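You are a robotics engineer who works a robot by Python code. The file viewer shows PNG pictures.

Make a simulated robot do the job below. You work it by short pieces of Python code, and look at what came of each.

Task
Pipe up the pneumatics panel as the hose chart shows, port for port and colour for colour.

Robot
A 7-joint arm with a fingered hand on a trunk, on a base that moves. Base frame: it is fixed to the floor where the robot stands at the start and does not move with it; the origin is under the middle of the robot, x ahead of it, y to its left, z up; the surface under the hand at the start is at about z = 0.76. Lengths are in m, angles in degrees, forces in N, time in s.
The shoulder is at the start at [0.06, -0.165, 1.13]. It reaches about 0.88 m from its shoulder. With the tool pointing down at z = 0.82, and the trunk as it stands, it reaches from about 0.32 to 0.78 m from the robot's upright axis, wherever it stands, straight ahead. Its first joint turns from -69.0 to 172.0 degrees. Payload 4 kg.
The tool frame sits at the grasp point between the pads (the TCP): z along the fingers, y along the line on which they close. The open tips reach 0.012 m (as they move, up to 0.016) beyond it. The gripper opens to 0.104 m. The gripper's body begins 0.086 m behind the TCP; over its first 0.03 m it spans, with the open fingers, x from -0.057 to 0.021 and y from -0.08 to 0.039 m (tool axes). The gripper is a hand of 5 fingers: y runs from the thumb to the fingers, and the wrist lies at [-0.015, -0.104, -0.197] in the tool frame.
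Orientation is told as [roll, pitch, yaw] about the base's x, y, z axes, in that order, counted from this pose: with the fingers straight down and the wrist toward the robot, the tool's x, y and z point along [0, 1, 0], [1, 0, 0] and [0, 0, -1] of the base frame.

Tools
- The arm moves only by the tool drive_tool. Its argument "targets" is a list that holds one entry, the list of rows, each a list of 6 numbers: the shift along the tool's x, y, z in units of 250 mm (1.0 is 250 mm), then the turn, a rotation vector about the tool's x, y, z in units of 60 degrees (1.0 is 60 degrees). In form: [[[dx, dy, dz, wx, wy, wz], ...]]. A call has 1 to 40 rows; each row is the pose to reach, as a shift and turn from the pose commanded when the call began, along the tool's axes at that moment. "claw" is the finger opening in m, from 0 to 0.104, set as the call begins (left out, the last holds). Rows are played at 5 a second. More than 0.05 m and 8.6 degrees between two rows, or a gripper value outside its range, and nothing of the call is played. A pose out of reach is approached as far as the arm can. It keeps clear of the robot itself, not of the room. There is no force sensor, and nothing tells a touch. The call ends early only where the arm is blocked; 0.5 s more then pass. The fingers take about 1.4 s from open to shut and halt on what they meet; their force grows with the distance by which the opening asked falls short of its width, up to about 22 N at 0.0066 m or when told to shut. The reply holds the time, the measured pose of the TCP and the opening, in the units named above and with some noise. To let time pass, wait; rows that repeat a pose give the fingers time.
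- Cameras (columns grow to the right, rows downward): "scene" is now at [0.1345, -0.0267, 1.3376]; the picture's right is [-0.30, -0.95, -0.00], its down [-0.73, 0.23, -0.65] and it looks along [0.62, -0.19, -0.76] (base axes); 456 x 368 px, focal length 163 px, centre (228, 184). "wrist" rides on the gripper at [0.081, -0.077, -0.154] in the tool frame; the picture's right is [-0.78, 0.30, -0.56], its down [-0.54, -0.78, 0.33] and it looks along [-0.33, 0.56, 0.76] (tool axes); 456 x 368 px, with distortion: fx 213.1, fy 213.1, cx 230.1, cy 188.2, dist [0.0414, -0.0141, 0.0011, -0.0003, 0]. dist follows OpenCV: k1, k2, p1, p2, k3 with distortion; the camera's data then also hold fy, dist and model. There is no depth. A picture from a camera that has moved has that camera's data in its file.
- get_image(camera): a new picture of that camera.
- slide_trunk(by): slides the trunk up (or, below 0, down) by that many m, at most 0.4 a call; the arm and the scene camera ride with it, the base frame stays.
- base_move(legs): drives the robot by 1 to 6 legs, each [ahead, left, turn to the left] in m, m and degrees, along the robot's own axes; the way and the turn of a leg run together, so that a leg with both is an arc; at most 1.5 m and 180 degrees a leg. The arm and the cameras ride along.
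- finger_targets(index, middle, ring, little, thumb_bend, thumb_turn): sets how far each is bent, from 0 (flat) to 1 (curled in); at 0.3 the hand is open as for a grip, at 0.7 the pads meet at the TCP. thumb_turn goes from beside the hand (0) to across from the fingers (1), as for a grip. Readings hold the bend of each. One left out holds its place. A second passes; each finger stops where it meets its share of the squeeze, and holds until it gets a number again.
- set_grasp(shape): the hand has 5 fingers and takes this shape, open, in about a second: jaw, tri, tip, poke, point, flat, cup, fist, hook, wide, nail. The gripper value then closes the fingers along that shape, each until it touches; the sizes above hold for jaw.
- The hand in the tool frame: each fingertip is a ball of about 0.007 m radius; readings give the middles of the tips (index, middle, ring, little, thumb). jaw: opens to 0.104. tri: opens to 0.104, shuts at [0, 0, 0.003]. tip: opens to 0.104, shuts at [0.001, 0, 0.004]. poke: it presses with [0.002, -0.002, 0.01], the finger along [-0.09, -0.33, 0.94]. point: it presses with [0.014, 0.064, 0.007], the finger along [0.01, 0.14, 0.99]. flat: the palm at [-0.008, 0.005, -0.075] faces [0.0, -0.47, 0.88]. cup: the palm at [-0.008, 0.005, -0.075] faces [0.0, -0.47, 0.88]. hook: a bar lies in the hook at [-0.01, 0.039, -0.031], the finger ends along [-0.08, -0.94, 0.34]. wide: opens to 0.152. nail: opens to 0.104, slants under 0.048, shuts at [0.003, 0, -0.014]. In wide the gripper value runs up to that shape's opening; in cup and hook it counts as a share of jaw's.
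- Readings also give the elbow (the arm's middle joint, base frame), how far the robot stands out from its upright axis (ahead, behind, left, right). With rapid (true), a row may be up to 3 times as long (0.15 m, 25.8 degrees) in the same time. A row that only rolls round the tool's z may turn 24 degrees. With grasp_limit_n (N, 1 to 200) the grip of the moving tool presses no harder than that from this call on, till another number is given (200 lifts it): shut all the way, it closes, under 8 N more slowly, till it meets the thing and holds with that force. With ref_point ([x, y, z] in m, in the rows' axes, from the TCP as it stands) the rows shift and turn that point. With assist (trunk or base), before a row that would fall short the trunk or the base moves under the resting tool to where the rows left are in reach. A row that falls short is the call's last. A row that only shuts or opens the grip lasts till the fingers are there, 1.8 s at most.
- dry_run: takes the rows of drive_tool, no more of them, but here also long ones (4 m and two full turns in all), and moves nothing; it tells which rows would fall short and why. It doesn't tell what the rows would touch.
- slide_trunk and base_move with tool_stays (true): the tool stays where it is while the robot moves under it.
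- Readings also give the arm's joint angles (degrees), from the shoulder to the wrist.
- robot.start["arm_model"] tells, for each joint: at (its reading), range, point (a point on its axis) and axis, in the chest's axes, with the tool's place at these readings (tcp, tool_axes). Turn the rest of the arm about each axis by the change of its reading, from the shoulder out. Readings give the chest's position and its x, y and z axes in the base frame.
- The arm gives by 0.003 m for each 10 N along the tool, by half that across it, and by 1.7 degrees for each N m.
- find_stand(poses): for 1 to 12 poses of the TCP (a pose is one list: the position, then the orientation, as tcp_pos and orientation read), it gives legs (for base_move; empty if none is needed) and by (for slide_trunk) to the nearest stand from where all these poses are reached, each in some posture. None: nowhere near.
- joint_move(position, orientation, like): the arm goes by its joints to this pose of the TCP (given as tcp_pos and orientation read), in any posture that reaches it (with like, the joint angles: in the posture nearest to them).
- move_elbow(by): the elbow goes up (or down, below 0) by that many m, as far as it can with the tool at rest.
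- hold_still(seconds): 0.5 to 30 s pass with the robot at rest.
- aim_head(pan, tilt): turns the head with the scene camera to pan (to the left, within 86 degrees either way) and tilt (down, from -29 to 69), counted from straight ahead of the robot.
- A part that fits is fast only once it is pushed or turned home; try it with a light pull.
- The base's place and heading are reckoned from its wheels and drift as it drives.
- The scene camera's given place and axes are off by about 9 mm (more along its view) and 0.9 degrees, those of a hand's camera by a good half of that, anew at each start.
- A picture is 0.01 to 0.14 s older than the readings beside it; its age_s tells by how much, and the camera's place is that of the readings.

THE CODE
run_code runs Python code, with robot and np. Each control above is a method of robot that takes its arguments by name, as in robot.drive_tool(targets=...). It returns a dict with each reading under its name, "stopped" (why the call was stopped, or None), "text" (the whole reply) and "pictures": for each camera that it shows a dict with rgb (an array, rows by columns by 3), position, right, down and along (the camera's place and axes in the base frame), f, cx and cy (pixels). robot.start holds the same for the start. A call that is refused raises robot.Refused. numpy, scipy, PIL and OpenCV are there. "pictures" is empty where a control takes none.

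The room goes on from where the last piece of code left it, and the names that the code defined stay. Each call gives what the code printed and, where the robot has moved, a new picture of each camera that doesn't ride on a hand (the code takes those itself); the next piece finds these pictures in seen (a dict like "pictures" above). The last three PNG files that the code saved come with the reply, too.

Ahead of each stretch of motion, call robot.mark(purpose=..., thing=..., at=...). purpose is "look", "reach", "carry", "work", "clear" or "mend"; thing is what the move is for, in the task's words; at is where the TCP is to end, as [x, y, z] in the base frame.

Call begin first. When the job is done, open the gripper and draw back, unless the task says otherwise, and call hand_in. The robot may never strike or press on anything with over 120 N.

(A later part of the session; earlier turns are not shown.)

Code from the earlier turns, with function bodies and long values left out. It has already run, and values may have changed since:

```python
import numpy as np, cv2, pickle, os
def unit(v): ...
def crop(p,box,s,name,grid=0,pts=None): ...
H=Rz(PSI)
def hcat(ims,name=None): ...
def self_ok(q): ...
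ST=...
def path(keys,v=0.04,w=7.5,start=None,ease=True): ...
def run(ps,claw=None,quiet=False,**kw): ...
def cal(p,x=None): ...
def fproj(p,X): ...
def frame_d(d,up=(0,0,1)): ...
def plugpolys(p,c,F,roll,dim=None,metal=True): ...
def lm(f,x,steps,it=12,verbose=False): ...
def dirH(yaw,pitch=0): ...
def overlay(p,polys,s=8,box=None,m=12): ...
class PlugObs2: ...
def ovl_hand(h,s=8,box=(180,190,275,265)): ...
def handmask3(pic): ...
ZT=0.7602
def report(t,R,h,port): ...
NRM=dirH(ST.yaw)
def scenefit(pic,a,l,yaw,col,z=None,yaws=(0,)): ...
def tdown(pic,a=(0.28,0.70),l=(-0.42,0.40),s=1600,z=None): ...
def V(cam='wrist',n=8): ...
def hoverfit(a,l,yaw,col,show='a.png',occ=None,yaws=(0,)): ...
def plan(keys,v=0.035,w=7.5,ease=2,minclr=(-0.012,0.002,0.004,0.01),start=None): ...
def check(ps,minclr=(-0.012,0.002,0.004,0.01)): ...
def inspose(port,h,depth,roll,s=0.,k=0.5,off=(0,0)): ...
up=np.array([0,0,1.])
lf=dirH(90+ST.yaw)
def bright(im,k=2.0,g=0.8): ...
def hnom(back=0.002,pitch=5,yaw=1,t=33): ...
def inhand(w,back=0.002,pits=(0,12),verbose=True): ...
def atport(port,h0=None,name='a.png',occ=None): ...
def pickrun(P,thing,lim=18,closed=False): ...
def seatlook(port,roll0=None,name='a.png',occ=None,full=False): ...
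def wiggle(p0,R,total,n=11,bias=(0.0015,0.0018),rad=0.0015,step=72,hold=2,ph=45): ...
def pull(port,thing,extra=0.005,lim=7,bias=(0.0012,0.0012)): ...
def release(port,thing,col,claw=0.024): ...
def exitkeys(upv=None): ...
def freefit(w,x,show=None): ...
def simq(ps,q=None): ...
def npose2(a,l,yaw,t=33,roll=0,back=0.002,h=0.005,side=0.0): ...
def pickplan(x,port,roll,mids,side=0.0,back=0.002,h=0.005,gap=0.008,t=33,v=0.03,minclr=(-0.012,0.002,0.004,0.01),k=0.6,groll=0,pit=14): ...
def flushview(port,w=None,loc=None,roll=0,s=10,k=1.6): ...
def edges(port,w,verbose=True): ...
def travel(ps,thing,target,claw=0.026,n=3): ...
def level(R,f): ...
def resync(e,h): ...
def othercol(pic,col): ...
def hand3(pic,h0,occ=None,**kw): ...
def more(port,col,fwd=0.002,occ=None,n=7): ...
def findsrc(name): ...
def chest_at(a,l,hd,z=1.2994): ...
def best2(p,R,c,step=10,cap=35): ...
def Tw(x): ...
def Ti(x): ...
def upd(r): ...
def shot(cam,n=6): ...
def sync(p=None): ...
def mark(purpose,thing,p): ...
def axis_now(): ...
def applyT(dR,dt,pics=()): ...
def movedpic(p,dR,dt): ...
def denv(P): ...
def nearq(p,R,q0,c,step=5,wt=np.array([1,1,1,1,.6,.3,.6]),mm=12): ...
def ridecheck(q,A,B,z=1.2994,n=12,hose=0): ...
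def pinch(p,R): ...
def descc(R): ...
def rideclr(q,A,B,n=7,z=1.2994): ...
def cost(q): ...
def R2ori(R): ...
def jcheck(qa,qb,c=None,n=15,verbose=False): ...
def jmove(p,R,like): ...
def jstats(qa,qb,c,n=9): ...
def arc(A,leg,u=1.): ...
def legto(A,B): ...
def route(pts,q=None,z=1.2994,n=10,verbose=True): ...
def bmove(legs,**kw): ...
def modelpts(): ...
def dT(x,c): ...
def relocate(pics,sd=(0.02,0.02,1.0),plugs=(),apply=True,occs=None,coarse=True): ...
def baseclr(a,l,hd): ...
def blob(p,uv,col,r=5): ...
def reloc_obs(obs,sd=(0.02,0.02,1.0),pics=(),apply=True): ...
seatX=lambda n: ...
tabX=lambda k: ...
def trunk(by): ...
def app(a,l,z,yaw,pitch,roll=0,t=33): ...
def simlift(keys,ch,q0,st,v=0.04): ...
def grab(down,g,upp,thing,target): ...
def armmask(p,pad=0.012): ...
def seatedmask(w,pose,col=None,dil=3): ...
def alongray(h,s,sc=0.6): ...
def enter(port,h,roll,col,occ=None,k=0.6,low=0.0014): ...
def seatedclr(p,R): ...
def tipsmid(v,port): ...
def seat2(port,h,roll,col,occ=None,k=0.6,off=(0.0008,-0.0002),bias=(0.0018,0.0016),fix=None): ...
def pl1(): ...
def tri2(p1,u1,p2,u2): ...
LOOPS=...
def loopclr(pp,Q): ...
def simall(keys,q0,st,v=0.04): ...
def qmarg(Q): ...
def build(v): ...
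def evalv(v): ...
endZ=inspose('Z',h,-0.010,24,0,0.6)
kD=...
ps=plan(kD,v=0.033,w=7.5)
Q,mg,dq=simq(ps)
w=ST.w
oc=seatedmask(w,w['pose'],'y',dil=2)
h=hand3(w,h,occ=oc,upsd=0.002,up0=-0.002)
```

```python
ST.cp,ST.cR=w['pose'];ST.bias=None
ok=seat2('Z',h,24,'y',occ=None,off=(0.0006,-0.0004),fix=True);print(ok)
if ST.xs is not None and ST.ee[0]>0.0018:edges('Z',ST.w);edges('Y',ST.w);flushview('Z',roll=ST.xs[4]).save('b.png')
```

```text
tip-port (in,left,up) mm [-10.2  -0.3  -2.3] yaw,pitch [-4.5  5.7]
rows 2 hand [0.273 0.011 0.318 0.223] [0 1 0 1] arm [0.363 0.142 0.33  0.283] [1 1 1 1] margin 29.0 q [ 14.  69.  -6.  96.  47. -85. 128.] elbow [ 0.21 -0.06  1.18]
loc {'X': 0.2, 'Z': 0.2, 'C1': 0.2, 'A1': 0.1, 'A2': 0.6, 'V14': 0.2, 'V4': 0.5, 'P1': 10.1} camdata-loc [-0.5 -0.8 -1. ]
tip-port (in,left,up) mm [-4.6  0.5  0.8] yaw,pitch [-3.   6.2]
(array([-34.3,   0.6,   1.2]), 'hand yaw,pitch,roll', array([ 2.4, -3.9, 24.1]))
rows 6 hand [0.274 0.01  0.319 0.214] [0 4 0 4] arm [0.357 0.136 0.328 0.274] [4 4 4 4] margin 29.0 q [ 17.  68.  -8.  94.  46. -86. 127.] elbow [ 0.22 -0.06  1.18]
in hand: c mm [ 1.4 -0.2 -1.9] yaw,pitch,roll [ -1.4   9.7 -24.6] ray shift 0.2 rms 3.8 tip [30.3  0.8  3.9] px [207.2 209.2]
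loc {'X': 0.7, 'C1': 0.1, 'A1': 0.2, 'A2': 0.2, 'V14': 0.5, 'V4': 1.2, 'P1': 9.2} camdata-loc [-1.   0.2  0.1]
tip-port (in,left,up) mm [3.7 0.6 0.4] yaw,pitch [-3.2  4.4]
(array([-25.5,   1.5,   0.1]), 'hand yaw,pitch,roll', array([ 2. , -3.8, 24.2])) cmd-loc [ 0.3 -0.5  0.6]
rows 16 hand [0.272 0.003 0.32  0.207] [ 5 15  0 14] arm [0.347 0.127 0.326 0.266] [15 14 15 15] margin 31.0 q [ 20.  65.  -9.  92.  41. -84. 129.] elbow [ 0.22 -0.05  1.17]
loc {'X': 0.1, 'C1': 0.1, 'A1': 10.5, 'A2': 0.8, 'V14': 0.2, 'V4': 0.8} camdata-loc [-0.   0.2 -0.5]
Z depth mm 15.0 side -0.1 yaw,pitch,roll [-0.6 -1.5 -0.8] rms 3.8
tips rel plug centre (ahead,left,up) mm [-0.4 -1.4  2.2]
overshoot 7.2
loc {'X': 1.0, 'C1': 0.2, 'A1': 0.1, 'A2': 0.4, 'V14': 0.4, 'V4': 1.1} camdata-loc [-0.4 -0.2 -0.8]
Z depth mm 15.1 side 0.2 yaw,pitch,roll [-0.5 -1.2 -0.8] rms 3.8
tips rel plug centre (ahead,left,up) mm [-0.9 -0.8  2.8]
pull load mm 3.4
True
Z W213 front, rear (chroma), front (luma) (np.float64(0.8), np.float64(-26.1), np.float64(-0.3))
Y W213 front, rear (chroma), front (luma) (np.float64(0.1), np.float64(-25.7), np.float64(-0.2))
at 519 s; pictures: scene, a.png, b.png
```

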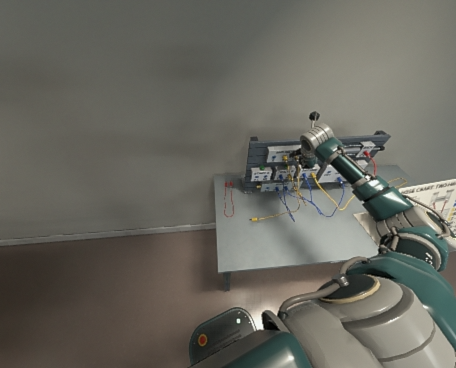

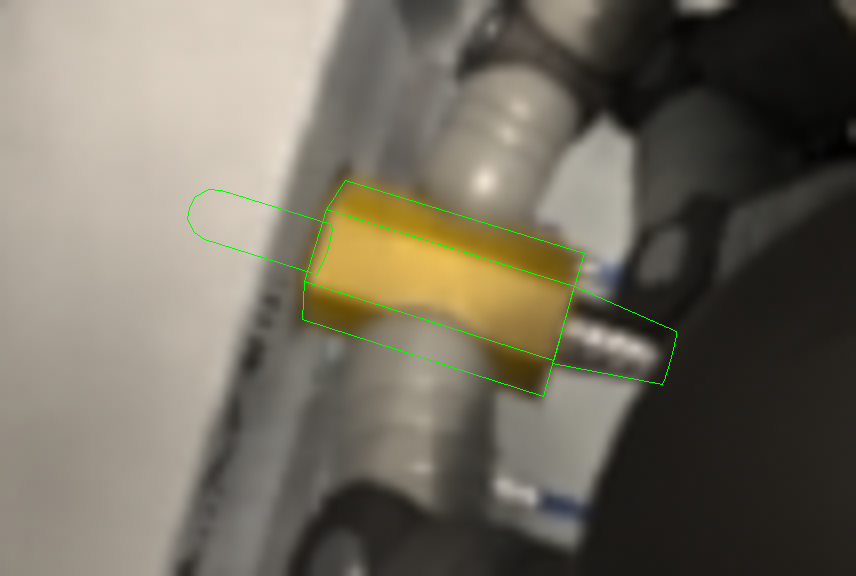

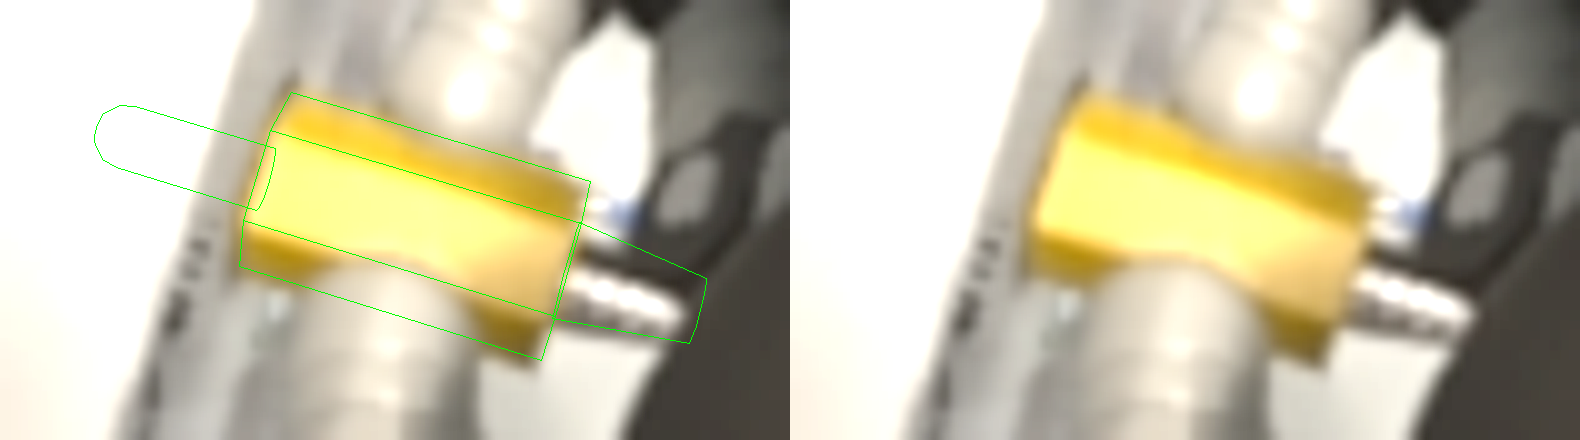

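```python
s=V('scene');xF=scenefit(s,0.492,0.198,87,'y',yaws=(0,-10,10))
LOOPS['Z']=[(0.60,0.028,1.05),(0.54,0.028,1.03),(0.48,0.035,0.95),(0.45,0.05,0.86),(0.47,0.10,0.80)]
upv=unit(up*0.96-lf*0.28)
def pl2(rs=(20,8,0,0)):
    g=npose2(*xF,33,0);hv=(g[0]+[0,0,0.024]+dirH(xF[2]+90)*0.004-dirH(xF[2])*0.001,g[1])
    ks=exitkeys(upv)+[app(0.555,0.07,1.115,14,4,rs[0]),app(0.51,0.17,1.07,38,4,rs[1]),app(0.485,0.225,0.96,62,2,rs[2]),app(0.487,0.215,0.85,81,0,rs[3]),hv]
    ps=path(ks[:1],v=0.007,ease=False);ps+=path(ks[1:],v=0.038,w=8,ease=2,start=ps[-1]);return ps,g
for rs in((20,8,0,0),(12,-8,-12,-4)):
    ps,g=pl2(rs);check(ps,(-0.012,-0.001,0.004,0.01));Q,mg,dq=simq(ps);print(Q[::4].round(),Q[-1].round(),round(qmarg(Q)),loopclr(ps[4:],Q[4:]))
    end=inspose('V14',hnom(0.003,11,0),-0.009,8,0,0.6)
    kV=[app(0.47,0.19,0.84,84,3),app(0.405,0.12,0.92,70,8),app(0.375,0.0,0.985,52,10),app(0.43,-0.12,1.0,30,6,3),app(0.535,-0.178,0.965,9,0,6),end]
    pD,Q2,m2,d2=simall(kV,Q[-1],(g[0]+[0,0,0.014],g[1]),0.033);print(Q2[::4].round(),Q2[-1].round(),round(qmarg(Q2)),round(d2),{k:v for k,v in loopclr(pD,Q2).items() if k!='Z'},all(self_ok(q) for q in Q2))
```

```text
scene fit [ 0.4942  0.1995 91.7164] rms 3.0
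rows 20 hand [0.023 0.017 0.314 0.221] [19  0  2  0] arm [0.113 0.139 0.33  0.28 ] [19  0  0  0] margin 12.0 q [ 10.  66. -54.  86.  23.  -1.  86.] elbow [ 0.2  -0.05  1.15]
[[ 14.  68.  -6.  96.  43. -83. 131.]
 [-12.  74.  20. 113.  49. -84. 131.]
 [-18.  74.   9. 131.  32. -73. 125.]
 [-17.  67. -14. 122.   9. -46. 112.]
 [  3.  66. -45.  92.  21.  -7.  88.]] [ 10.  66. -54.  86.  23.  -1.  86.] 25 {'Y': (0.034, 15), 'B1': (0.041, 14), 'Z': (0.021, 15)}
[[  5.  66. -49.  88.  23.  -3.  86.]
 [-51.  63.  12. 114.  13. -13. 100.]
 [-66.  39.  42. 122.  57. -21.  56.]
 [-61.  35.  55. 115.  56. -34.  64.]
 [-41.  48.  48.  99.  35. -53.  89.]
 [ -2.  61.  11.  68.  29. -58. 103.]] [  5.  59.   6.  62.  28. -58. 101.] 0 24 {'Y': (0.038, 0), 'B1': (0.044, 0), 'R': (0.045, 23), 'C2': (0.047, 22)} True
rows 21 hand [0.023 0.017 0.314 0.221] [20  0  2  0] arm [0.113 0.139 0.33  0.28 ] [20  0  0  0] margin 10.0 q [ 11.  67. -56.  86.  -1.  -1. 111.] elbow [ 0.2  -0.05  1.15]
[[ 14.  68.  -6.  96.  43. -83. 131.]
 [-10.  77.  16. 114.  45. -84. 134.]
 [ -6.  80.  -8. 133.  19. -82. 137.]
 [-11.  71. -25. 129. -10. -60. 129.]
 [ -1.  68. -41. 100.  -6. -16. 117.]
 [ 11.  67. -56.  86.  -1.  -1. 111.]] [ 11.  67. -56.  86.  -1.  -1. 111.] 19 {'Y': (0.034, 16), 'B1': (0.041, 15), 'Z': (0.021, 16)}
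[[  8.  67. -52.  88.  -1.  -3. 112.]
 [-54.  69.  10. 114. -13. -13. 130.]
 [-66.  39.  42. 122.  57. -21.  56.]
 [-61.  35.  55. 115.  56. -34.  64.]
 [-41.  48.  48.  99.  35. -53.  89.]
 [ -2.  61.  11.  68.  29. -58. 103.]] [  5.  59.   6.  62.  28. -58. 101.] 0 32 {'Y': (0.038, 0), 'B1': (0.044, 0), 'R': (0.045, 23), 'C2': (0.047, 22)} True
at 519 s; pictures: scene
```

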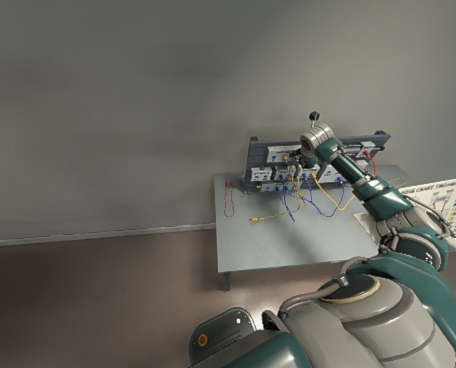

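```python
ps,g=pl2((20,8,0,0));Q,mg,dq=simq(ps)
for kV in([app(0.48,0.195,0.84,84,3),app(0.45,0.15,0.95,66,8),app(0.435,0.03,1.055,42,10),app(0.47,-0.11,1.045,22,6,3),app(0.545,-0.18,0.972,7,0,6),end],
          [app(0.48,0.195,0.84,82,2,-6),app(0.45,0.15,0.95,60,4,-14),app(0.435,0.03,1.055,36,5,-12),app(0.47,-0.11,1.045,18,3,-3),app(0.545,-0.18,0.972,6,0,5),end],
          [app(0.48,0.195,0.84,80,0,0),app(0.445,0.15,0.95,55,0,0),app(0.425,0.03,1.04,30,0,0),app(0.46,-0.11,1.035,15,0,3),app(0.545,-0.18,0.972,5,0,6),end]):
    pD,Q2,m2,d2=simall(kV,Q[-1],(g[0]+[0,0,0.014],g[1]),0.033);print(Q2[::4].round(),Q2[-1].round(),round(qmarg(Q2)),round(d2),{k:v for k,v in loopclr(pD,Q2).items() if k!='Z'},all(self_ok(q) for q in Q2))
```

```text
[[  6.  66. -49.  88.  23.  -3.  86.]
 [-42.  65.   7. 115.  14. -21. 104.]
 [-66.  54.  43. 130.  24. -34. 105.]
 [-66.  47.  57. 126.  34. -44. 101.]
 [-61.  57.  55. 106.  37. -50. 107.]
 [-46.  93.   7.  76.  48. -36. 140.]
 [-66. 117.  -0.  63.  75. -18. 149.]] [-66. 117.  -0.  63.  75. -18. 149.] 0 24 {'Y': (0.036, 4), 'B1': (0.044, 0), 'R': (0.045, 24), 'C2': (0.047, 23)} True
[[  1.  64. -42.  88.  21.  -4.  85.]
 [-37.  43.  10. 119.  -0. -29.  90.]
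 [-46.  38.  30. 136.   2. -50.  95.]
 [-49.  40.  47. 131.  15. -59.  97.]
 [-42.  50.  49. 108.  26. -62. 100.]
 [-16.  64.  17.  76.  31. -57. 108.]
 [  5.  62.   1.  62.  31. -57. 104.]] [  5.  62.   1.  62.  31. -57. 104.] 14 22 {'Y': (0.041, 0), 'B1': (0.045, 0), 'R': (0.045, 24), 'C2': (0.047, 23)} True
[[  4.  65. -46.  89.  22.  -5.  86.]
 [-37.  63.   3. 121.   8. -39. 108.]
 [-56.  56.  35. 136.  16. -61. 113.]
 [-60.  50.  52. 129.  26. -65. 110.]
 [-55.  57.  52. 107.  33. -61. 110.]
 [-25.  82.   1.  76.  42. -45. 129.]
 [  7.  70. -15.  62.  40. -52. 113.]] [  7.  70. -15.  62.  40. -52. 113.] 6 28 {'Y': (0.04, 0), 'B1': (0.046, 0), 'R': (0.045, 24), 'C2': (0.047, 23)} True
at 519 s; pictures: none, as the robot has not moved
```

```python
release('Z','yellow plug in Z','y',claw=0.026)
ps,g=pl2((20,8,0,0));check(ps,(-0.012,-0.001,0.004,0.01))
if ST.ok:
    travel(ps,'other plug of the yellow hose from Z',g[0]);x=hoverfit(*xF,'y',yaws=(0,-10,10));w=ST.views['W%d'%ST.n];x2,dz=freefit(w,x)
    s=V('scene');crop(s,(220,130,360,270),6,'b.png')
```

```text
rows 20 hand [0.023 0.004 0.315 0.219] [19  0  2  0] arm [0.113 0.138 0.328 0.277] [19  0  0  0] margin 12.0 q [ 10.  66. -55.  86.  24.  -1.  86.] elbow [ 0.19 -0.05  1.15]
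t 524.7 tcpH [0.4926 0.2015 0.7773] err mm [ 2.1 -1.   1.2] deg [-0.31  0.49 -0.27] open 0.0258 q [ 11.  67. -55.  87.  29.  -2.  81.] elbowH [ 0.209 -0.047  1.155] chest [0.0856, 0.3589, 1.2993] stopped None
   tips [0.0029, 0.0213, -0.0126] [0.0022, -0.0214, -0.0148] arm clr [0.117 0.152 0.333 0.395]
hover fit [ 0.491   0.1979 86.7907 -5.5143] rms 4.1
free [0.4864 0.1958 0.777 ] dz 11.1 yaw 80.2 pitch -16.4 roll -4 rms 2.6
at 525 s; pictures: scene, a.png, b.png
```

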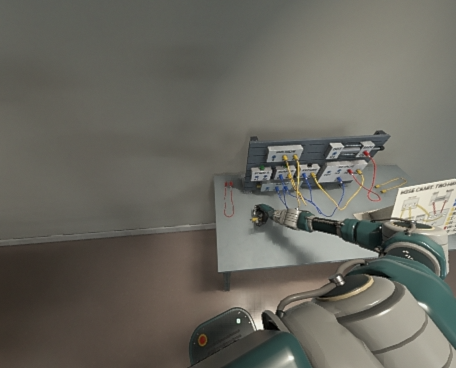

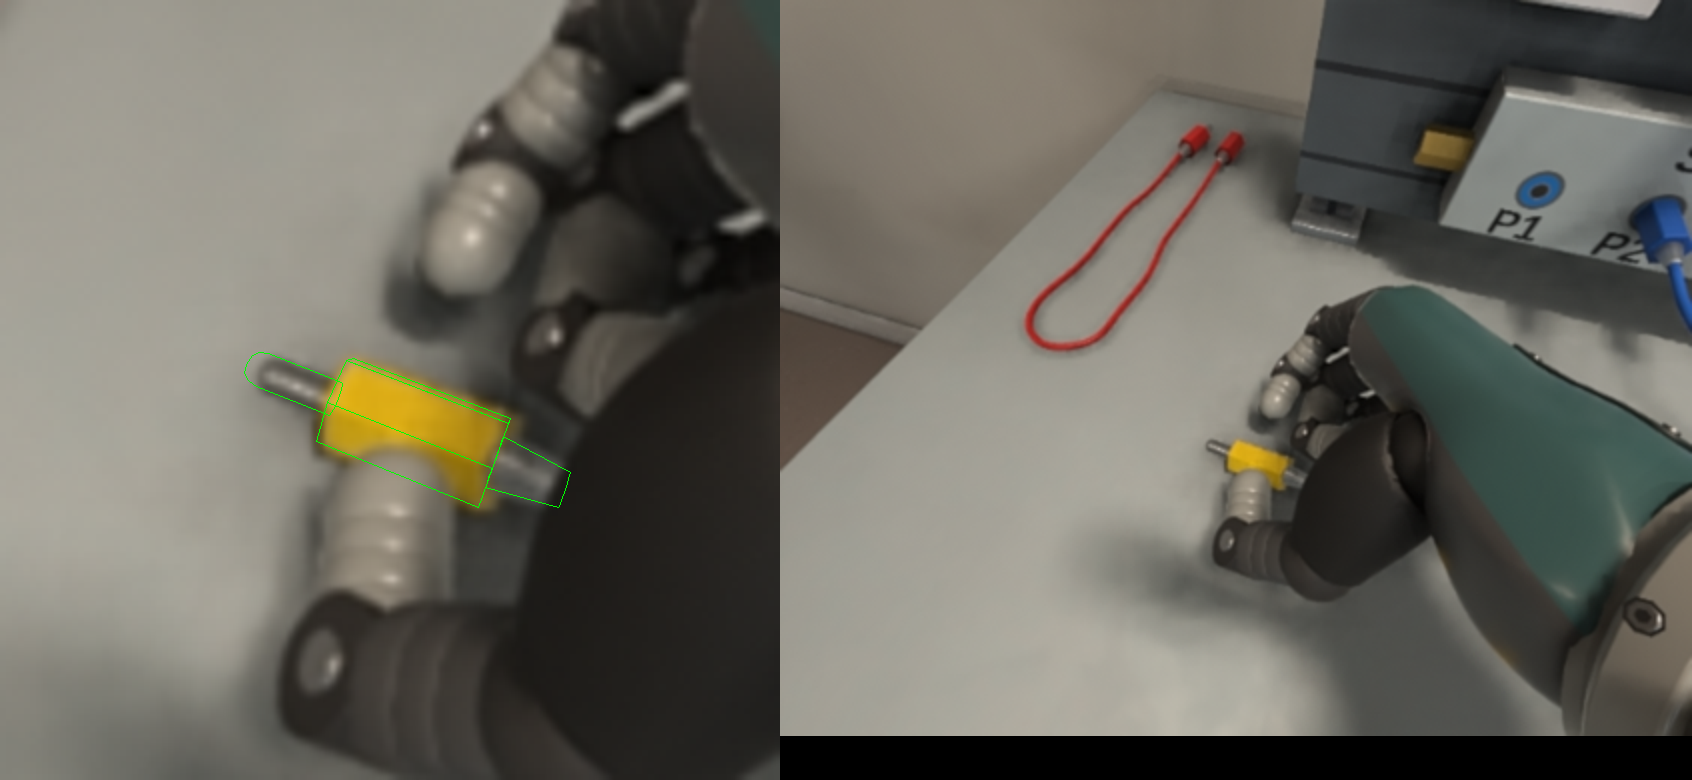

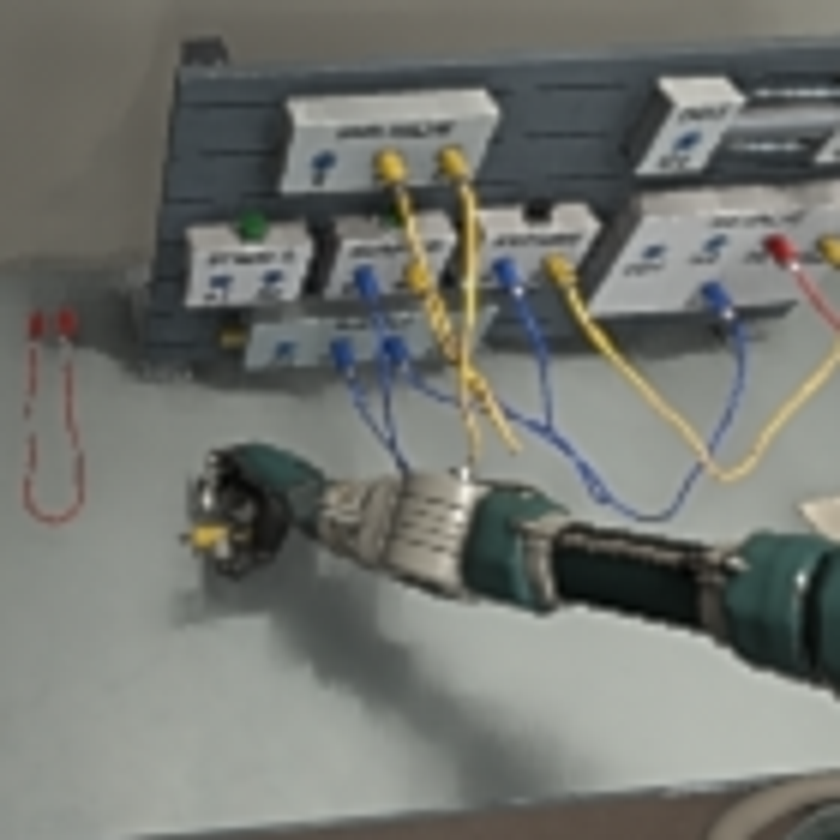

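```python
def tiltfit(pics,x,pit=-12):
    def pose(y):
        z=max(ST.zp,ZT+0.0027+0.0253*np.sin(np.radians(-y[3])));return H@[y[0],y[1],z],frame_d(dirH(y[2],y[3]))
    y=np.r_[x[:3],pit,0.]
    for rep in range(2):
        c,F=pose(y);O=[(PlugObs2(cal(p),c,F,y[4],handmask3(p) if p['cam']=='wrist' else None,3),1. if p['cam']=='wrist' else 0.5) for p in pics]
        y,r_,sd=lm(lambda y:np.concatenate([o.res(*pose(y),y[4])*k/6 for o,k in O]+[[y[4]/20]]),y,[3e-4,3e-4,1,1,3])
    c,F=pose(y);print('tilt fit',(H.T@c).round(4),y[2:].round(1),'rms',round(6*np.sqrt(np.mean(r_**2)),1));return y,c,F
y,c,F=tiltfit([w],x)
pw=cal(w);ps_=cal(s);print('tri',tri2(pw,fproj(pw,c)[0],ps_,blob(s,(254,219.5),'y',2)))
hcat([overlay(pw,plugpolys(pw,c,F,y[4]),8,m=15),overlay(ps_,plugpolys(ps_,c,F,y[4]),24,m=8)],'a.png')
```

```text
tilt fit [0.4896 0.1968 0.7689] [ 81.3 -13.7  -4.5] rms 2.7
tri (array([0.495, 0.198, 0.76 ]), np.float64(0.003))
at 525 s; pictures: a.png
```

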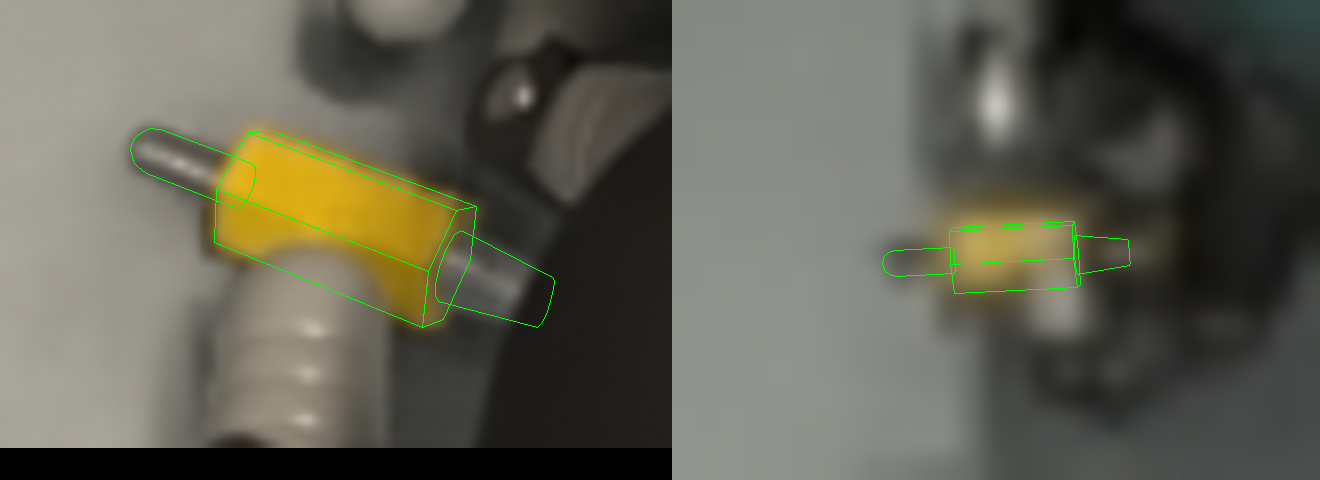

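```python
xF=np.array([0.4894,0.1967,82.])
mids=[app(0.478,0.192,0.84,78,2,-6),app(0.45,0.15,0.95,58,4,-14),app(0.435,0.03,1.055,36,5,-12),app(0.47,-0.11,1.045,18,3,-3),app(0.545,-0.18,0.972,6,0,5)]
P=pickplan(xF,'V14',8,mids,h=0.0068,pit=10,gap=0.009,v=0.032);Q,mg,dq=simq(P['down']+P['up']+P['carry']);print(Q[::5].round(),round(qmarg(Q)),dq)
if ST.ok and pickrun(P,'other end of the yellow hose to V14'):
    h=atport('V14');print(tipsmid(ST.w,'V14'));s=V('scene');crop(s,(220,130,400,270),5,'b.png')
```

```text
rows 30 hand [0.    0.028 0.105 0.227] [ 1 29 24 29] arm [0.091 0.085 0.174 0.287] [ 1 29 27 29] margin 7.0 q [  6.  61.   3.  62.  29. -57. 103.] elbow [ 0.19 -0.05  1.13]
[[  3.  64. -45.  87.  27.  -6.  81.]
 [ -6.  58. -31.  89.  22. -11.  82.]
 [-36.  42.   9. 119.  -1. -30.  89.]
 [-45.  38.  33. 137.   4. -54.  94.]
 [-46.  42.  50. 124.  20. -61.  96.]
 [-31.  57.  37.  91.  27. -60. 103.]
 [  6.  61.   3.  62.  29. -57. 103.]] 14 12.821960118896946
closed to 0.009
lifted 0.007
NO GRIP
t 528.7 tcpH [0.4915 0.2019 0.7708] err mm [1.2 1.2 2.9] deg [ 0.3  -0.04  0.14] open 0.007 q [ -6.  58. -31.  89.  22. -11.  82.] elbowH [ 0.164 -0.042  1.109] chest [0.0854, 0.3591, 1.2992] stopped None
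   tips [0.0026, 0.0091, -0.0123] [0.0031, -0.0148, -0.0158] arm clr [0.107 0.174 0.355 0.415]
at 529 s; pictures: scene
```

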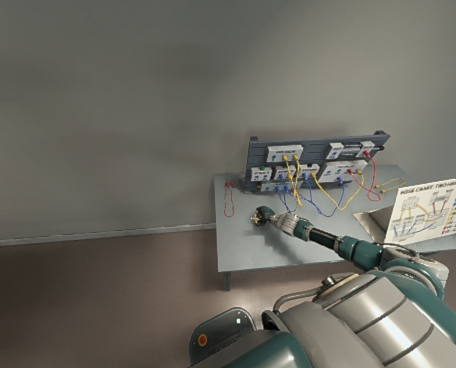

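```python
w=V();h=inhand(w,pits=(-10,0,12));hcat([bright(ovl_hand(h,8,(180,175,275,260)),1.1),crop(w,(180,175,275,260),8,None)],'a.png')
```

```text
in hand: c mm [ 1.3 -0.2 -5.1] yaw,pitch,roll [-2.8  3.9 -1.7] ray shift -0.3 rms 2.6 tip [30.1  0.9 -3. ] px [207.7 213.3]
at 529 s; pictures: a.png
```

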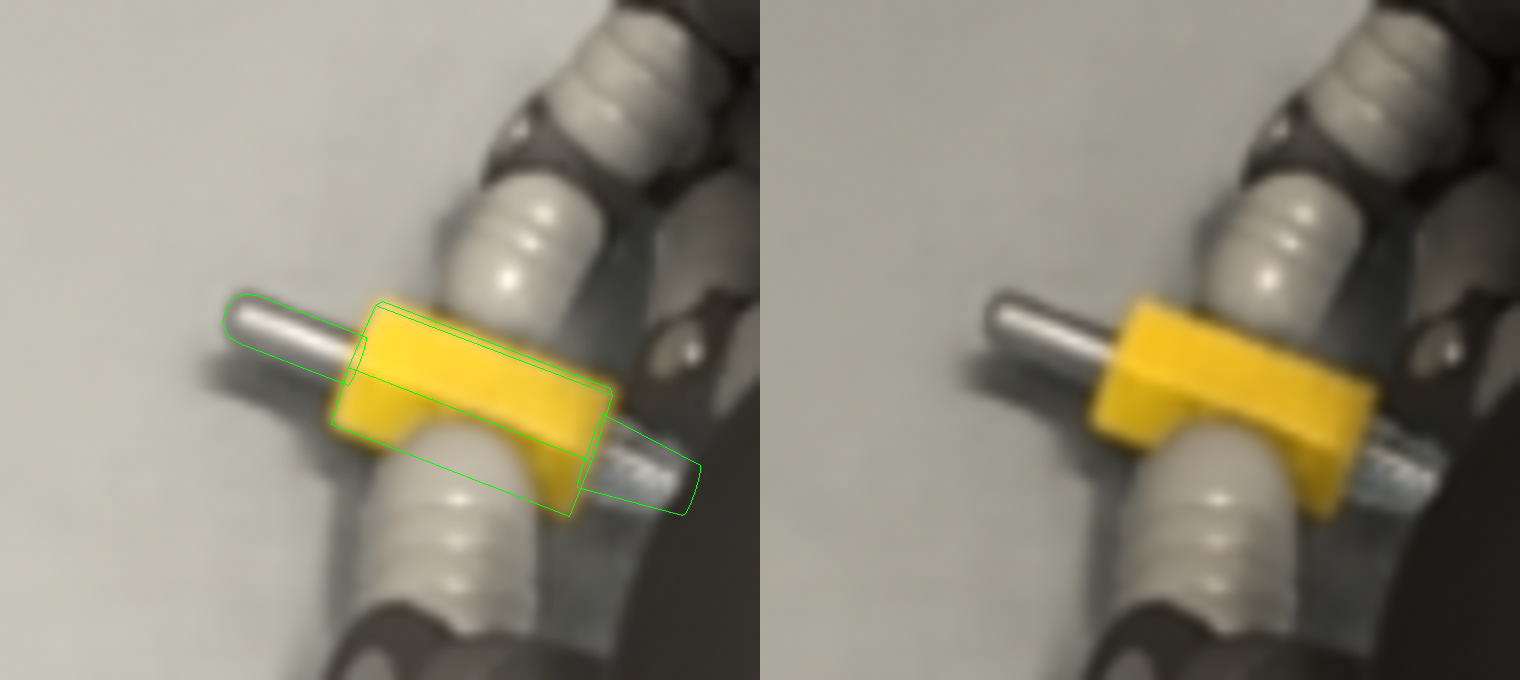

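```python
sync(w);cw=H.T@(ST.cp+ST.cR@h['c']);print('plug centre now',cw.round(4))
mark('mend','yellow plug: pinch it deeper',P['g'][0])
dz=cw[2]-0.7675
p0=ST.cp.copy();R_=ST.cR.copy()
run([(p0-up*dz*0.6,R_),(p0-up*dz,R_)],quiet=True)
run([(p0-up*dz,R_)]*2,claw=0.022,quiet=True)
w=V();sync(w);y,c,F=tiltfit([w],xF,-6);print('pinch now',pinch(ST.cp,ST.cR).round(4))
pw=cal(w);overlay(pw,plugpolys(pw,c,F,y[4]),8,m=15).save('a.png')
```

```text
plug centre now [0.4885 0.1971 0.7759]
tilt fit [0.4873 0.1969 0.7659] [82.5 -0.3 -2.7] rms 2.8
pinch now [0.49   0.1935 0.7734]
at 531 s; pictures: scene, a.png
```

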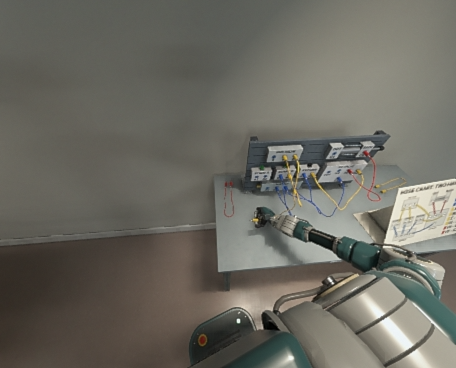

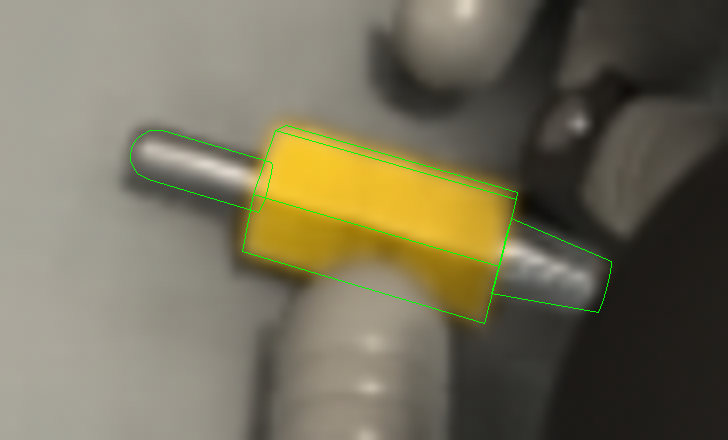

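```python
xF=np.array([0.4873,0.1969,82.5])
P=pickplan(xF,'V14',8,mids,h=0.0042,pit=10,gap=0.009,v=0.032);g=P['g'];P['down']=[(ST.cp*0.45+g[0]*0.55,g[1]),g,g]
if ST.ok and pickrun(P,'other end of the yellow hose to V14'):
    h=atport('V14');print(tipsmid(ST.w,'V14'));s=V('scene');crop(s,(220,130,400,270),5,'b.png')
```

```text
rows 30 hand [-0.002  0.028  0.105  0.227] [ 1 29 24 29] arm [0.088 0.085 0.174 0.287] [ 1 29 27 29] margin 7.0 q [  6.  61.   3.  62.  29. -57. 103.] elbow [ 0.19 -0.05  1.13]
closed to 0.0112
lifted 0.0101
t 539.9 tcpH [ 0.6115 -0.1872  0.9158] err mm [1.2 0.9 2. ] deg [-0.2   0.19 -0.27] open 0.007 q [  4.  60.   6.  64.  27. -59. 102.] elbowH [ 0.201 -0.037  1.131] chest [0.0862, 0.3575, 1.2988] stopped None
   tips [0.0034, 0.0102, -0.0132] [0.003, -0.0145, -0.0151] arm clr [0.275 0.087 0.177 0.288]
in hand: c mm [ 2.9 -0.2 -0.7] yaw,pitch,roll [  1.5   7.9 -19.6] ray shift -1.2 rms 3.3 tip [31.6  2.3  3.6] px [205.  210.5]
loc {'V14': 0.1, 'V4': 0.2} camdata-loc [-1.8 -1.4  0.8]
tip-port (in,left,up) mm [-7.9  3.9  0.7] yaw,pitch [0.7 4. ]
(array([-38.5,   3.6,  -0.3]), 'hand yaw,pitch,roll', array([ 0.4, -4. ,  7.9]))
at 540 s; pictures: scene, a.png, b.png
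```

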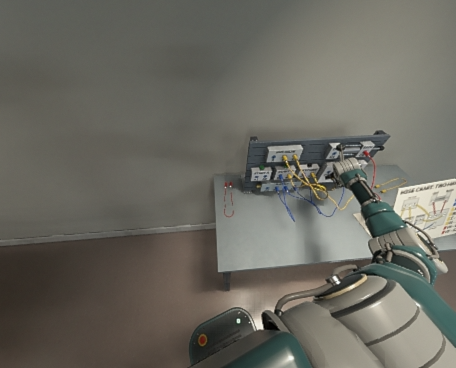

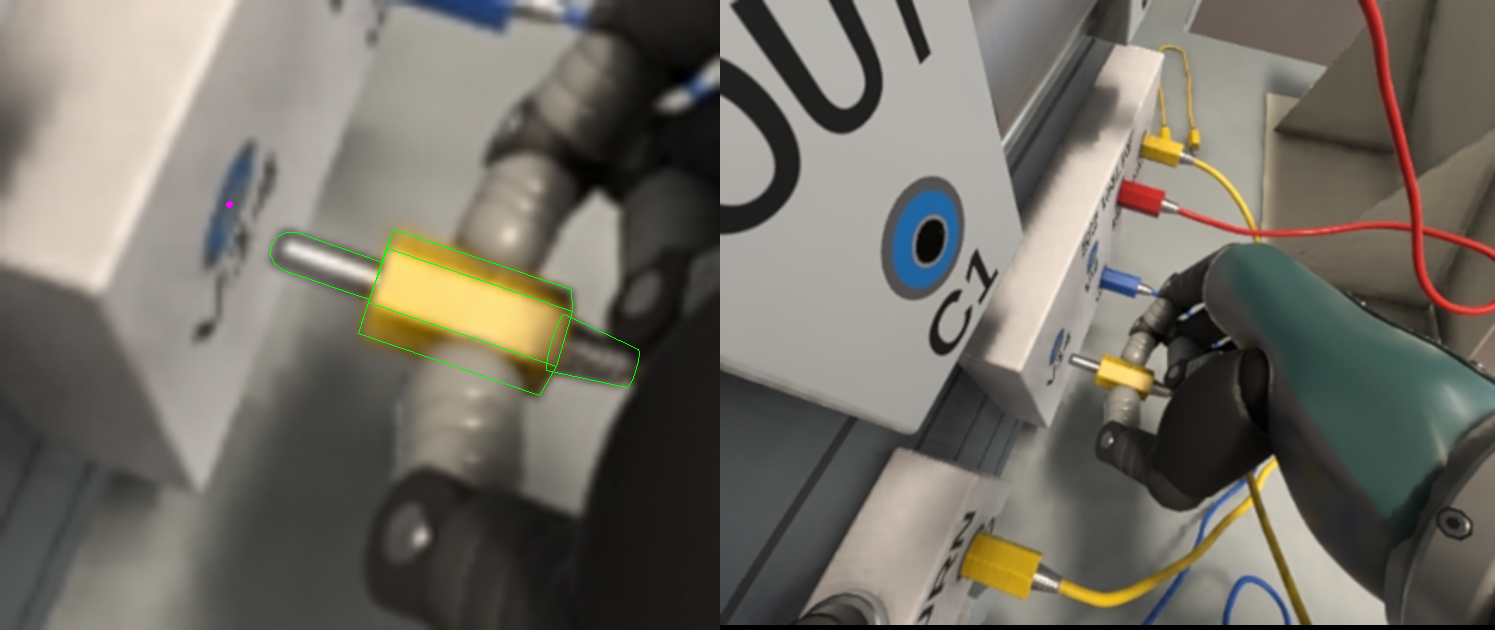

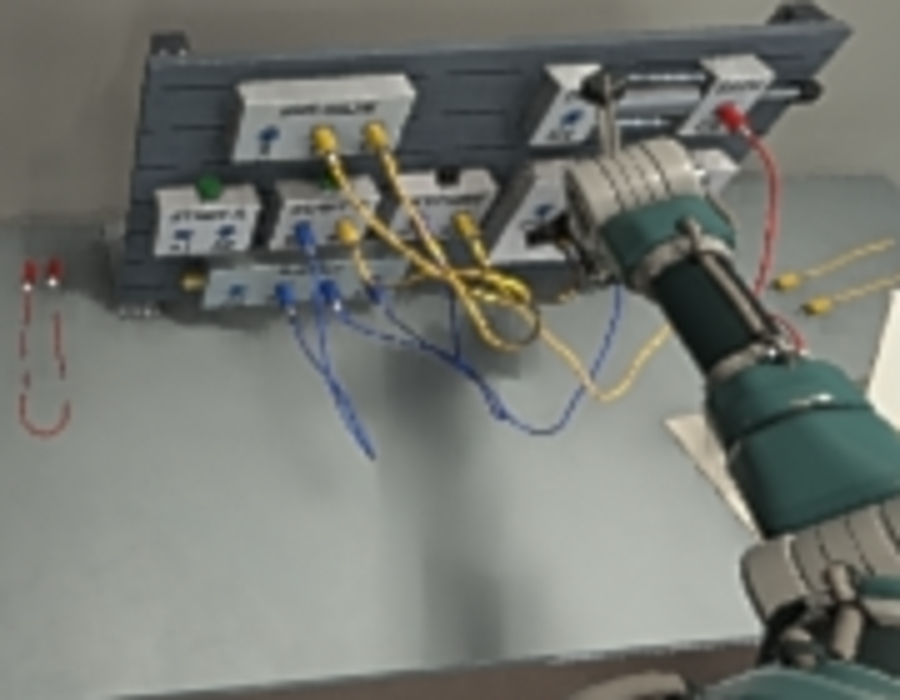

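```python
ST.bias=None
ok=seat2('V14',h,8,'y',off=(0.0004,-0.0002));print(ok)
if ST.ee[0]>0.0018:
    for n in('V14','R2','V2','V12'):edges(n,ST.w)
    flushview('V14',roll=ST.xs[4]).save('b.png')
```

```text
tip-port (in,left,up) mm [-7.9  3.9  0.7] yaw,pitch [0.7 4. ]
rows 2 hand [0.159 0.025 0.136 0.225] [1 1 0 1] arm [0.271 0.082 0.174 0.284] [1 1 1 1] margin 57.0 q [  7.  59.   5.  61.  27. -58. 102.] elbow [ 0.19 -0.04  1.13]
in hand: c mm [ 3.1 -0.2 -0.8] yaw,pitch,roll [  0.6   8.3 -19.6] ray shift -1.0 rms 3.3 tip [31.8  1.9  3.8] px [204.9 209.9]
loc {'C1': 0.0, 'V14': 0.1} camdata-loc [-0.1 -0.8 -0.5]
tip-port (in,left,up) mm [-3.8  1.1 -0.1] yaw,pitch [-0.5  5.2]
tip-port (in,left,up) mm [-3.8  1.1 -0.1] yaw,pitch [-0.5  5.2]
(array([-34.7,   1.5,  -1.6]), 'hand yaw,pitch,roll', array([ 0. , -3.1,  7.9]))
rows 6 hand [0.159 0.018 0.136 0.216] [0 4 0 4] arm [0.271 0.074 0.174 0.276] [4 4 0 4] margin 57.0 q [ 10.  58.   4.  59.  26. -57. 100.] elbow [ 0.2  -0.04  1.13]
in hand: c mm [ 2.8  0.  -0.6] yaw,pitch,roll [  5.    7.1 -23.8] ray shift -0.6 rms 3.0 tip [30.7  3.8  3.2] px [205.4 212.6]
loc {'C1': 0.0} camdata-loc [-0.4 -0.2 -0.1]
tip-port (in,left,up) mm [ 2.7 -0.2 -0.3] yaw,pitch [3.9 4.7]
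(array([-27.9,  -2.2,  -1.8]), 'hand yaw,pitch,roll', array([-0.1, -3. ,  7.9])) cmd-loc [ 0.6  2.5 -0.1]
rows 16 hand [0.159 0.002 0.142 0.206] [ 5 14  0 14] arm [0.267 0.062 0.173 0.264] [ 5 14  4 15] margin 53.0 q [ 15.  57.   2.  55.  24. -54. 101.] elbow [ 0.21 -0.03  1.12]
loc {'V4': 13.3} camdata-loc [-0.2  0.1 -0.1]
V14 depth mm 14.1 side -1.0 yaw,pitch,roll [ -0.3  -0.7 -12.5] rms 2.7
tips rel plug centre (ahead,left,up) mm [-1.3 -0.5  1.7]
overshoot 8.6
NOT HOME
False
V14 W223 front, rear (chroma), front (luma) (np.float64(-0.3), np.float64(-27.4), np.float64(-1.3))
R2 W223 front, rear (chroma), front (luma) (np.float64(0.2), np.float64(-25.8), np.float64(1.0))
V2 W223 front, rear (chroma), front (luma) (np.float64(-2.0), np.float64(-26.7), np.float64(-1.2))
V12 W223 front, rear (chroma), front (luma) (np.float64(-1.9), np.float64(-27.7), np.float64(-0.7))
at 546 s; pictures: scene, a.png, b.png
```

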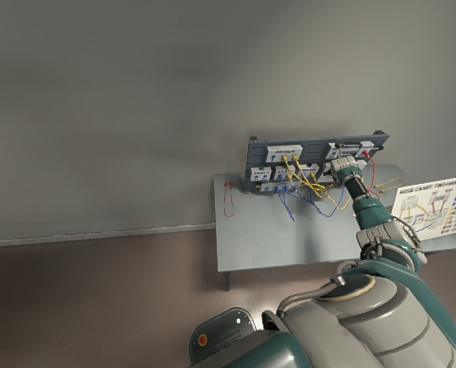

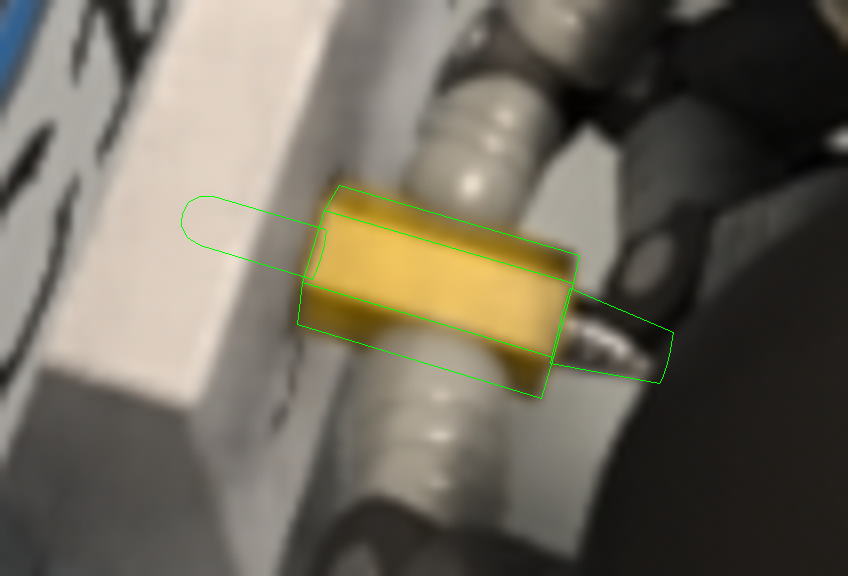

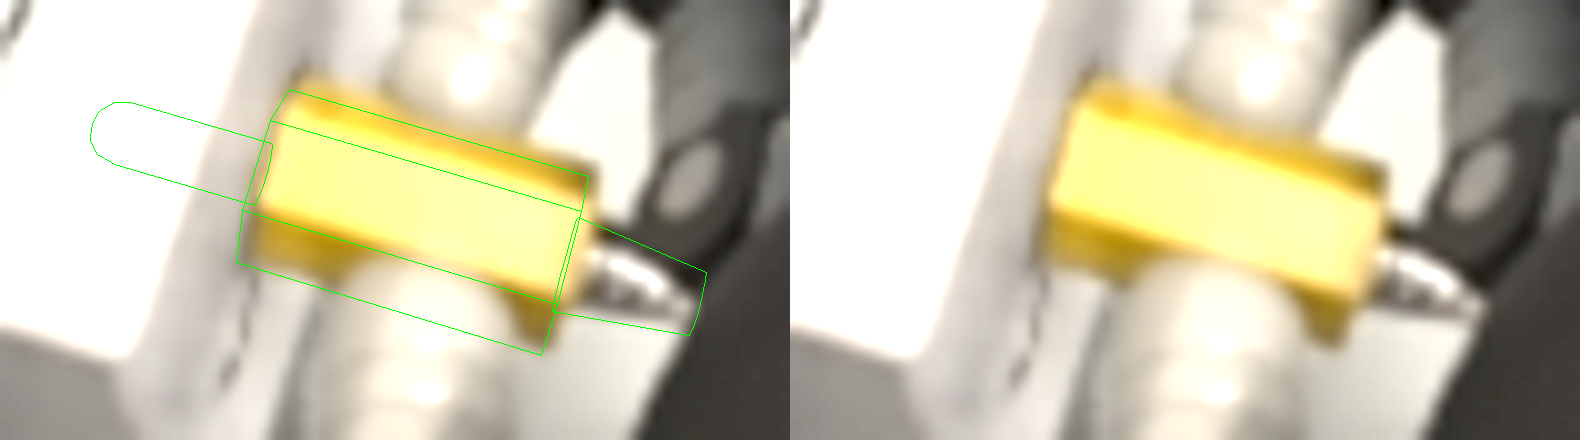

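```python
run(wiggle(ST.cp.copy(),ST.cR,0.0012,n=5,bias=(0.0008,-0.0003),rad=0.0016,hold=1),quiet=True)
xs_,e=seatlook('V14',ST.xs[4]);print('overshoot',round((ST.cp-ST.loc[0])@NRM*1000,1))
for n in('V14','R2','V2','V12'):edges(n,ST.w)
xs_,e=pull('V14','check the yellow plug in V14 with a light pull',extra=0.0055,bias=(0.002,0.0008));print('pull load mm',round((ST.loc[0]-ST.cp)@NRM*1000,1))
for n in('V14','R2','V2','V12'):edges(n,ST.w)
flushview('V14',roll=ST.xs[4],k=1.2).save('b.png')
```

```text
loc {'V4': 13.3} camdata-loc [-0.2  0.1 -0.1]
V14 depth mm 13.8 side -0.7 yaw,pitch,roll [ -0.4  -0.7 -12.4] rms 2.8
tips rel plug centre (ahead,left,up) mm [-0.8 -0.7  2.1]
overshoot 9.4
V14 W224 front, rear (chroma), front (luma) (np.float64(-0.5), np.float64(-28.0), np.float64(-1.5))
R2 W224 front, rear (chroma), front (luma) (np.float64(-0.2), np.float64(-26.4), np.float64(1.3))
V2 W224 front, rear (chroma), front (luma) (np.float64(-2.1), np.float64(-26.9), np.float64(-1.3))
V12 W224 front, rear (chroma), front (luma) (np.float64(-2.1), np.float64(-27.6), np.float64(-0.6))
loc {} camdata-loc [0. 0. 0.]
V14 depth mm 12.5 side 0.9 yaw,pitch,roll [ -2.4   0.7 -14.2] rms 2.7
tips rel plug centre (ahead,left,up) mm [-2.5  1.5  0.6]
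pull load mm 1.4
V14 W225 front, rear (chroma), front (luma) (np.float64(-1.7), np.float64(-29.0), np.float64(-2.8))
R2 W225 front, rear (chroma), front (luma) (np.float64(-1.5), np.float64(-27.5), np.float64(0.0))
V2 W225 front, rear (chroma), front (luma) (np.float64(-3.1), np.float64(-27.7), np.float64(-2.1))
V12 W225 front, rear (chroma), front (luma) (np.float64(-2.9), np.float64(-28.4), np.float64(-1.0))
at 548 s; pictures: scene, a.png, b.png
```

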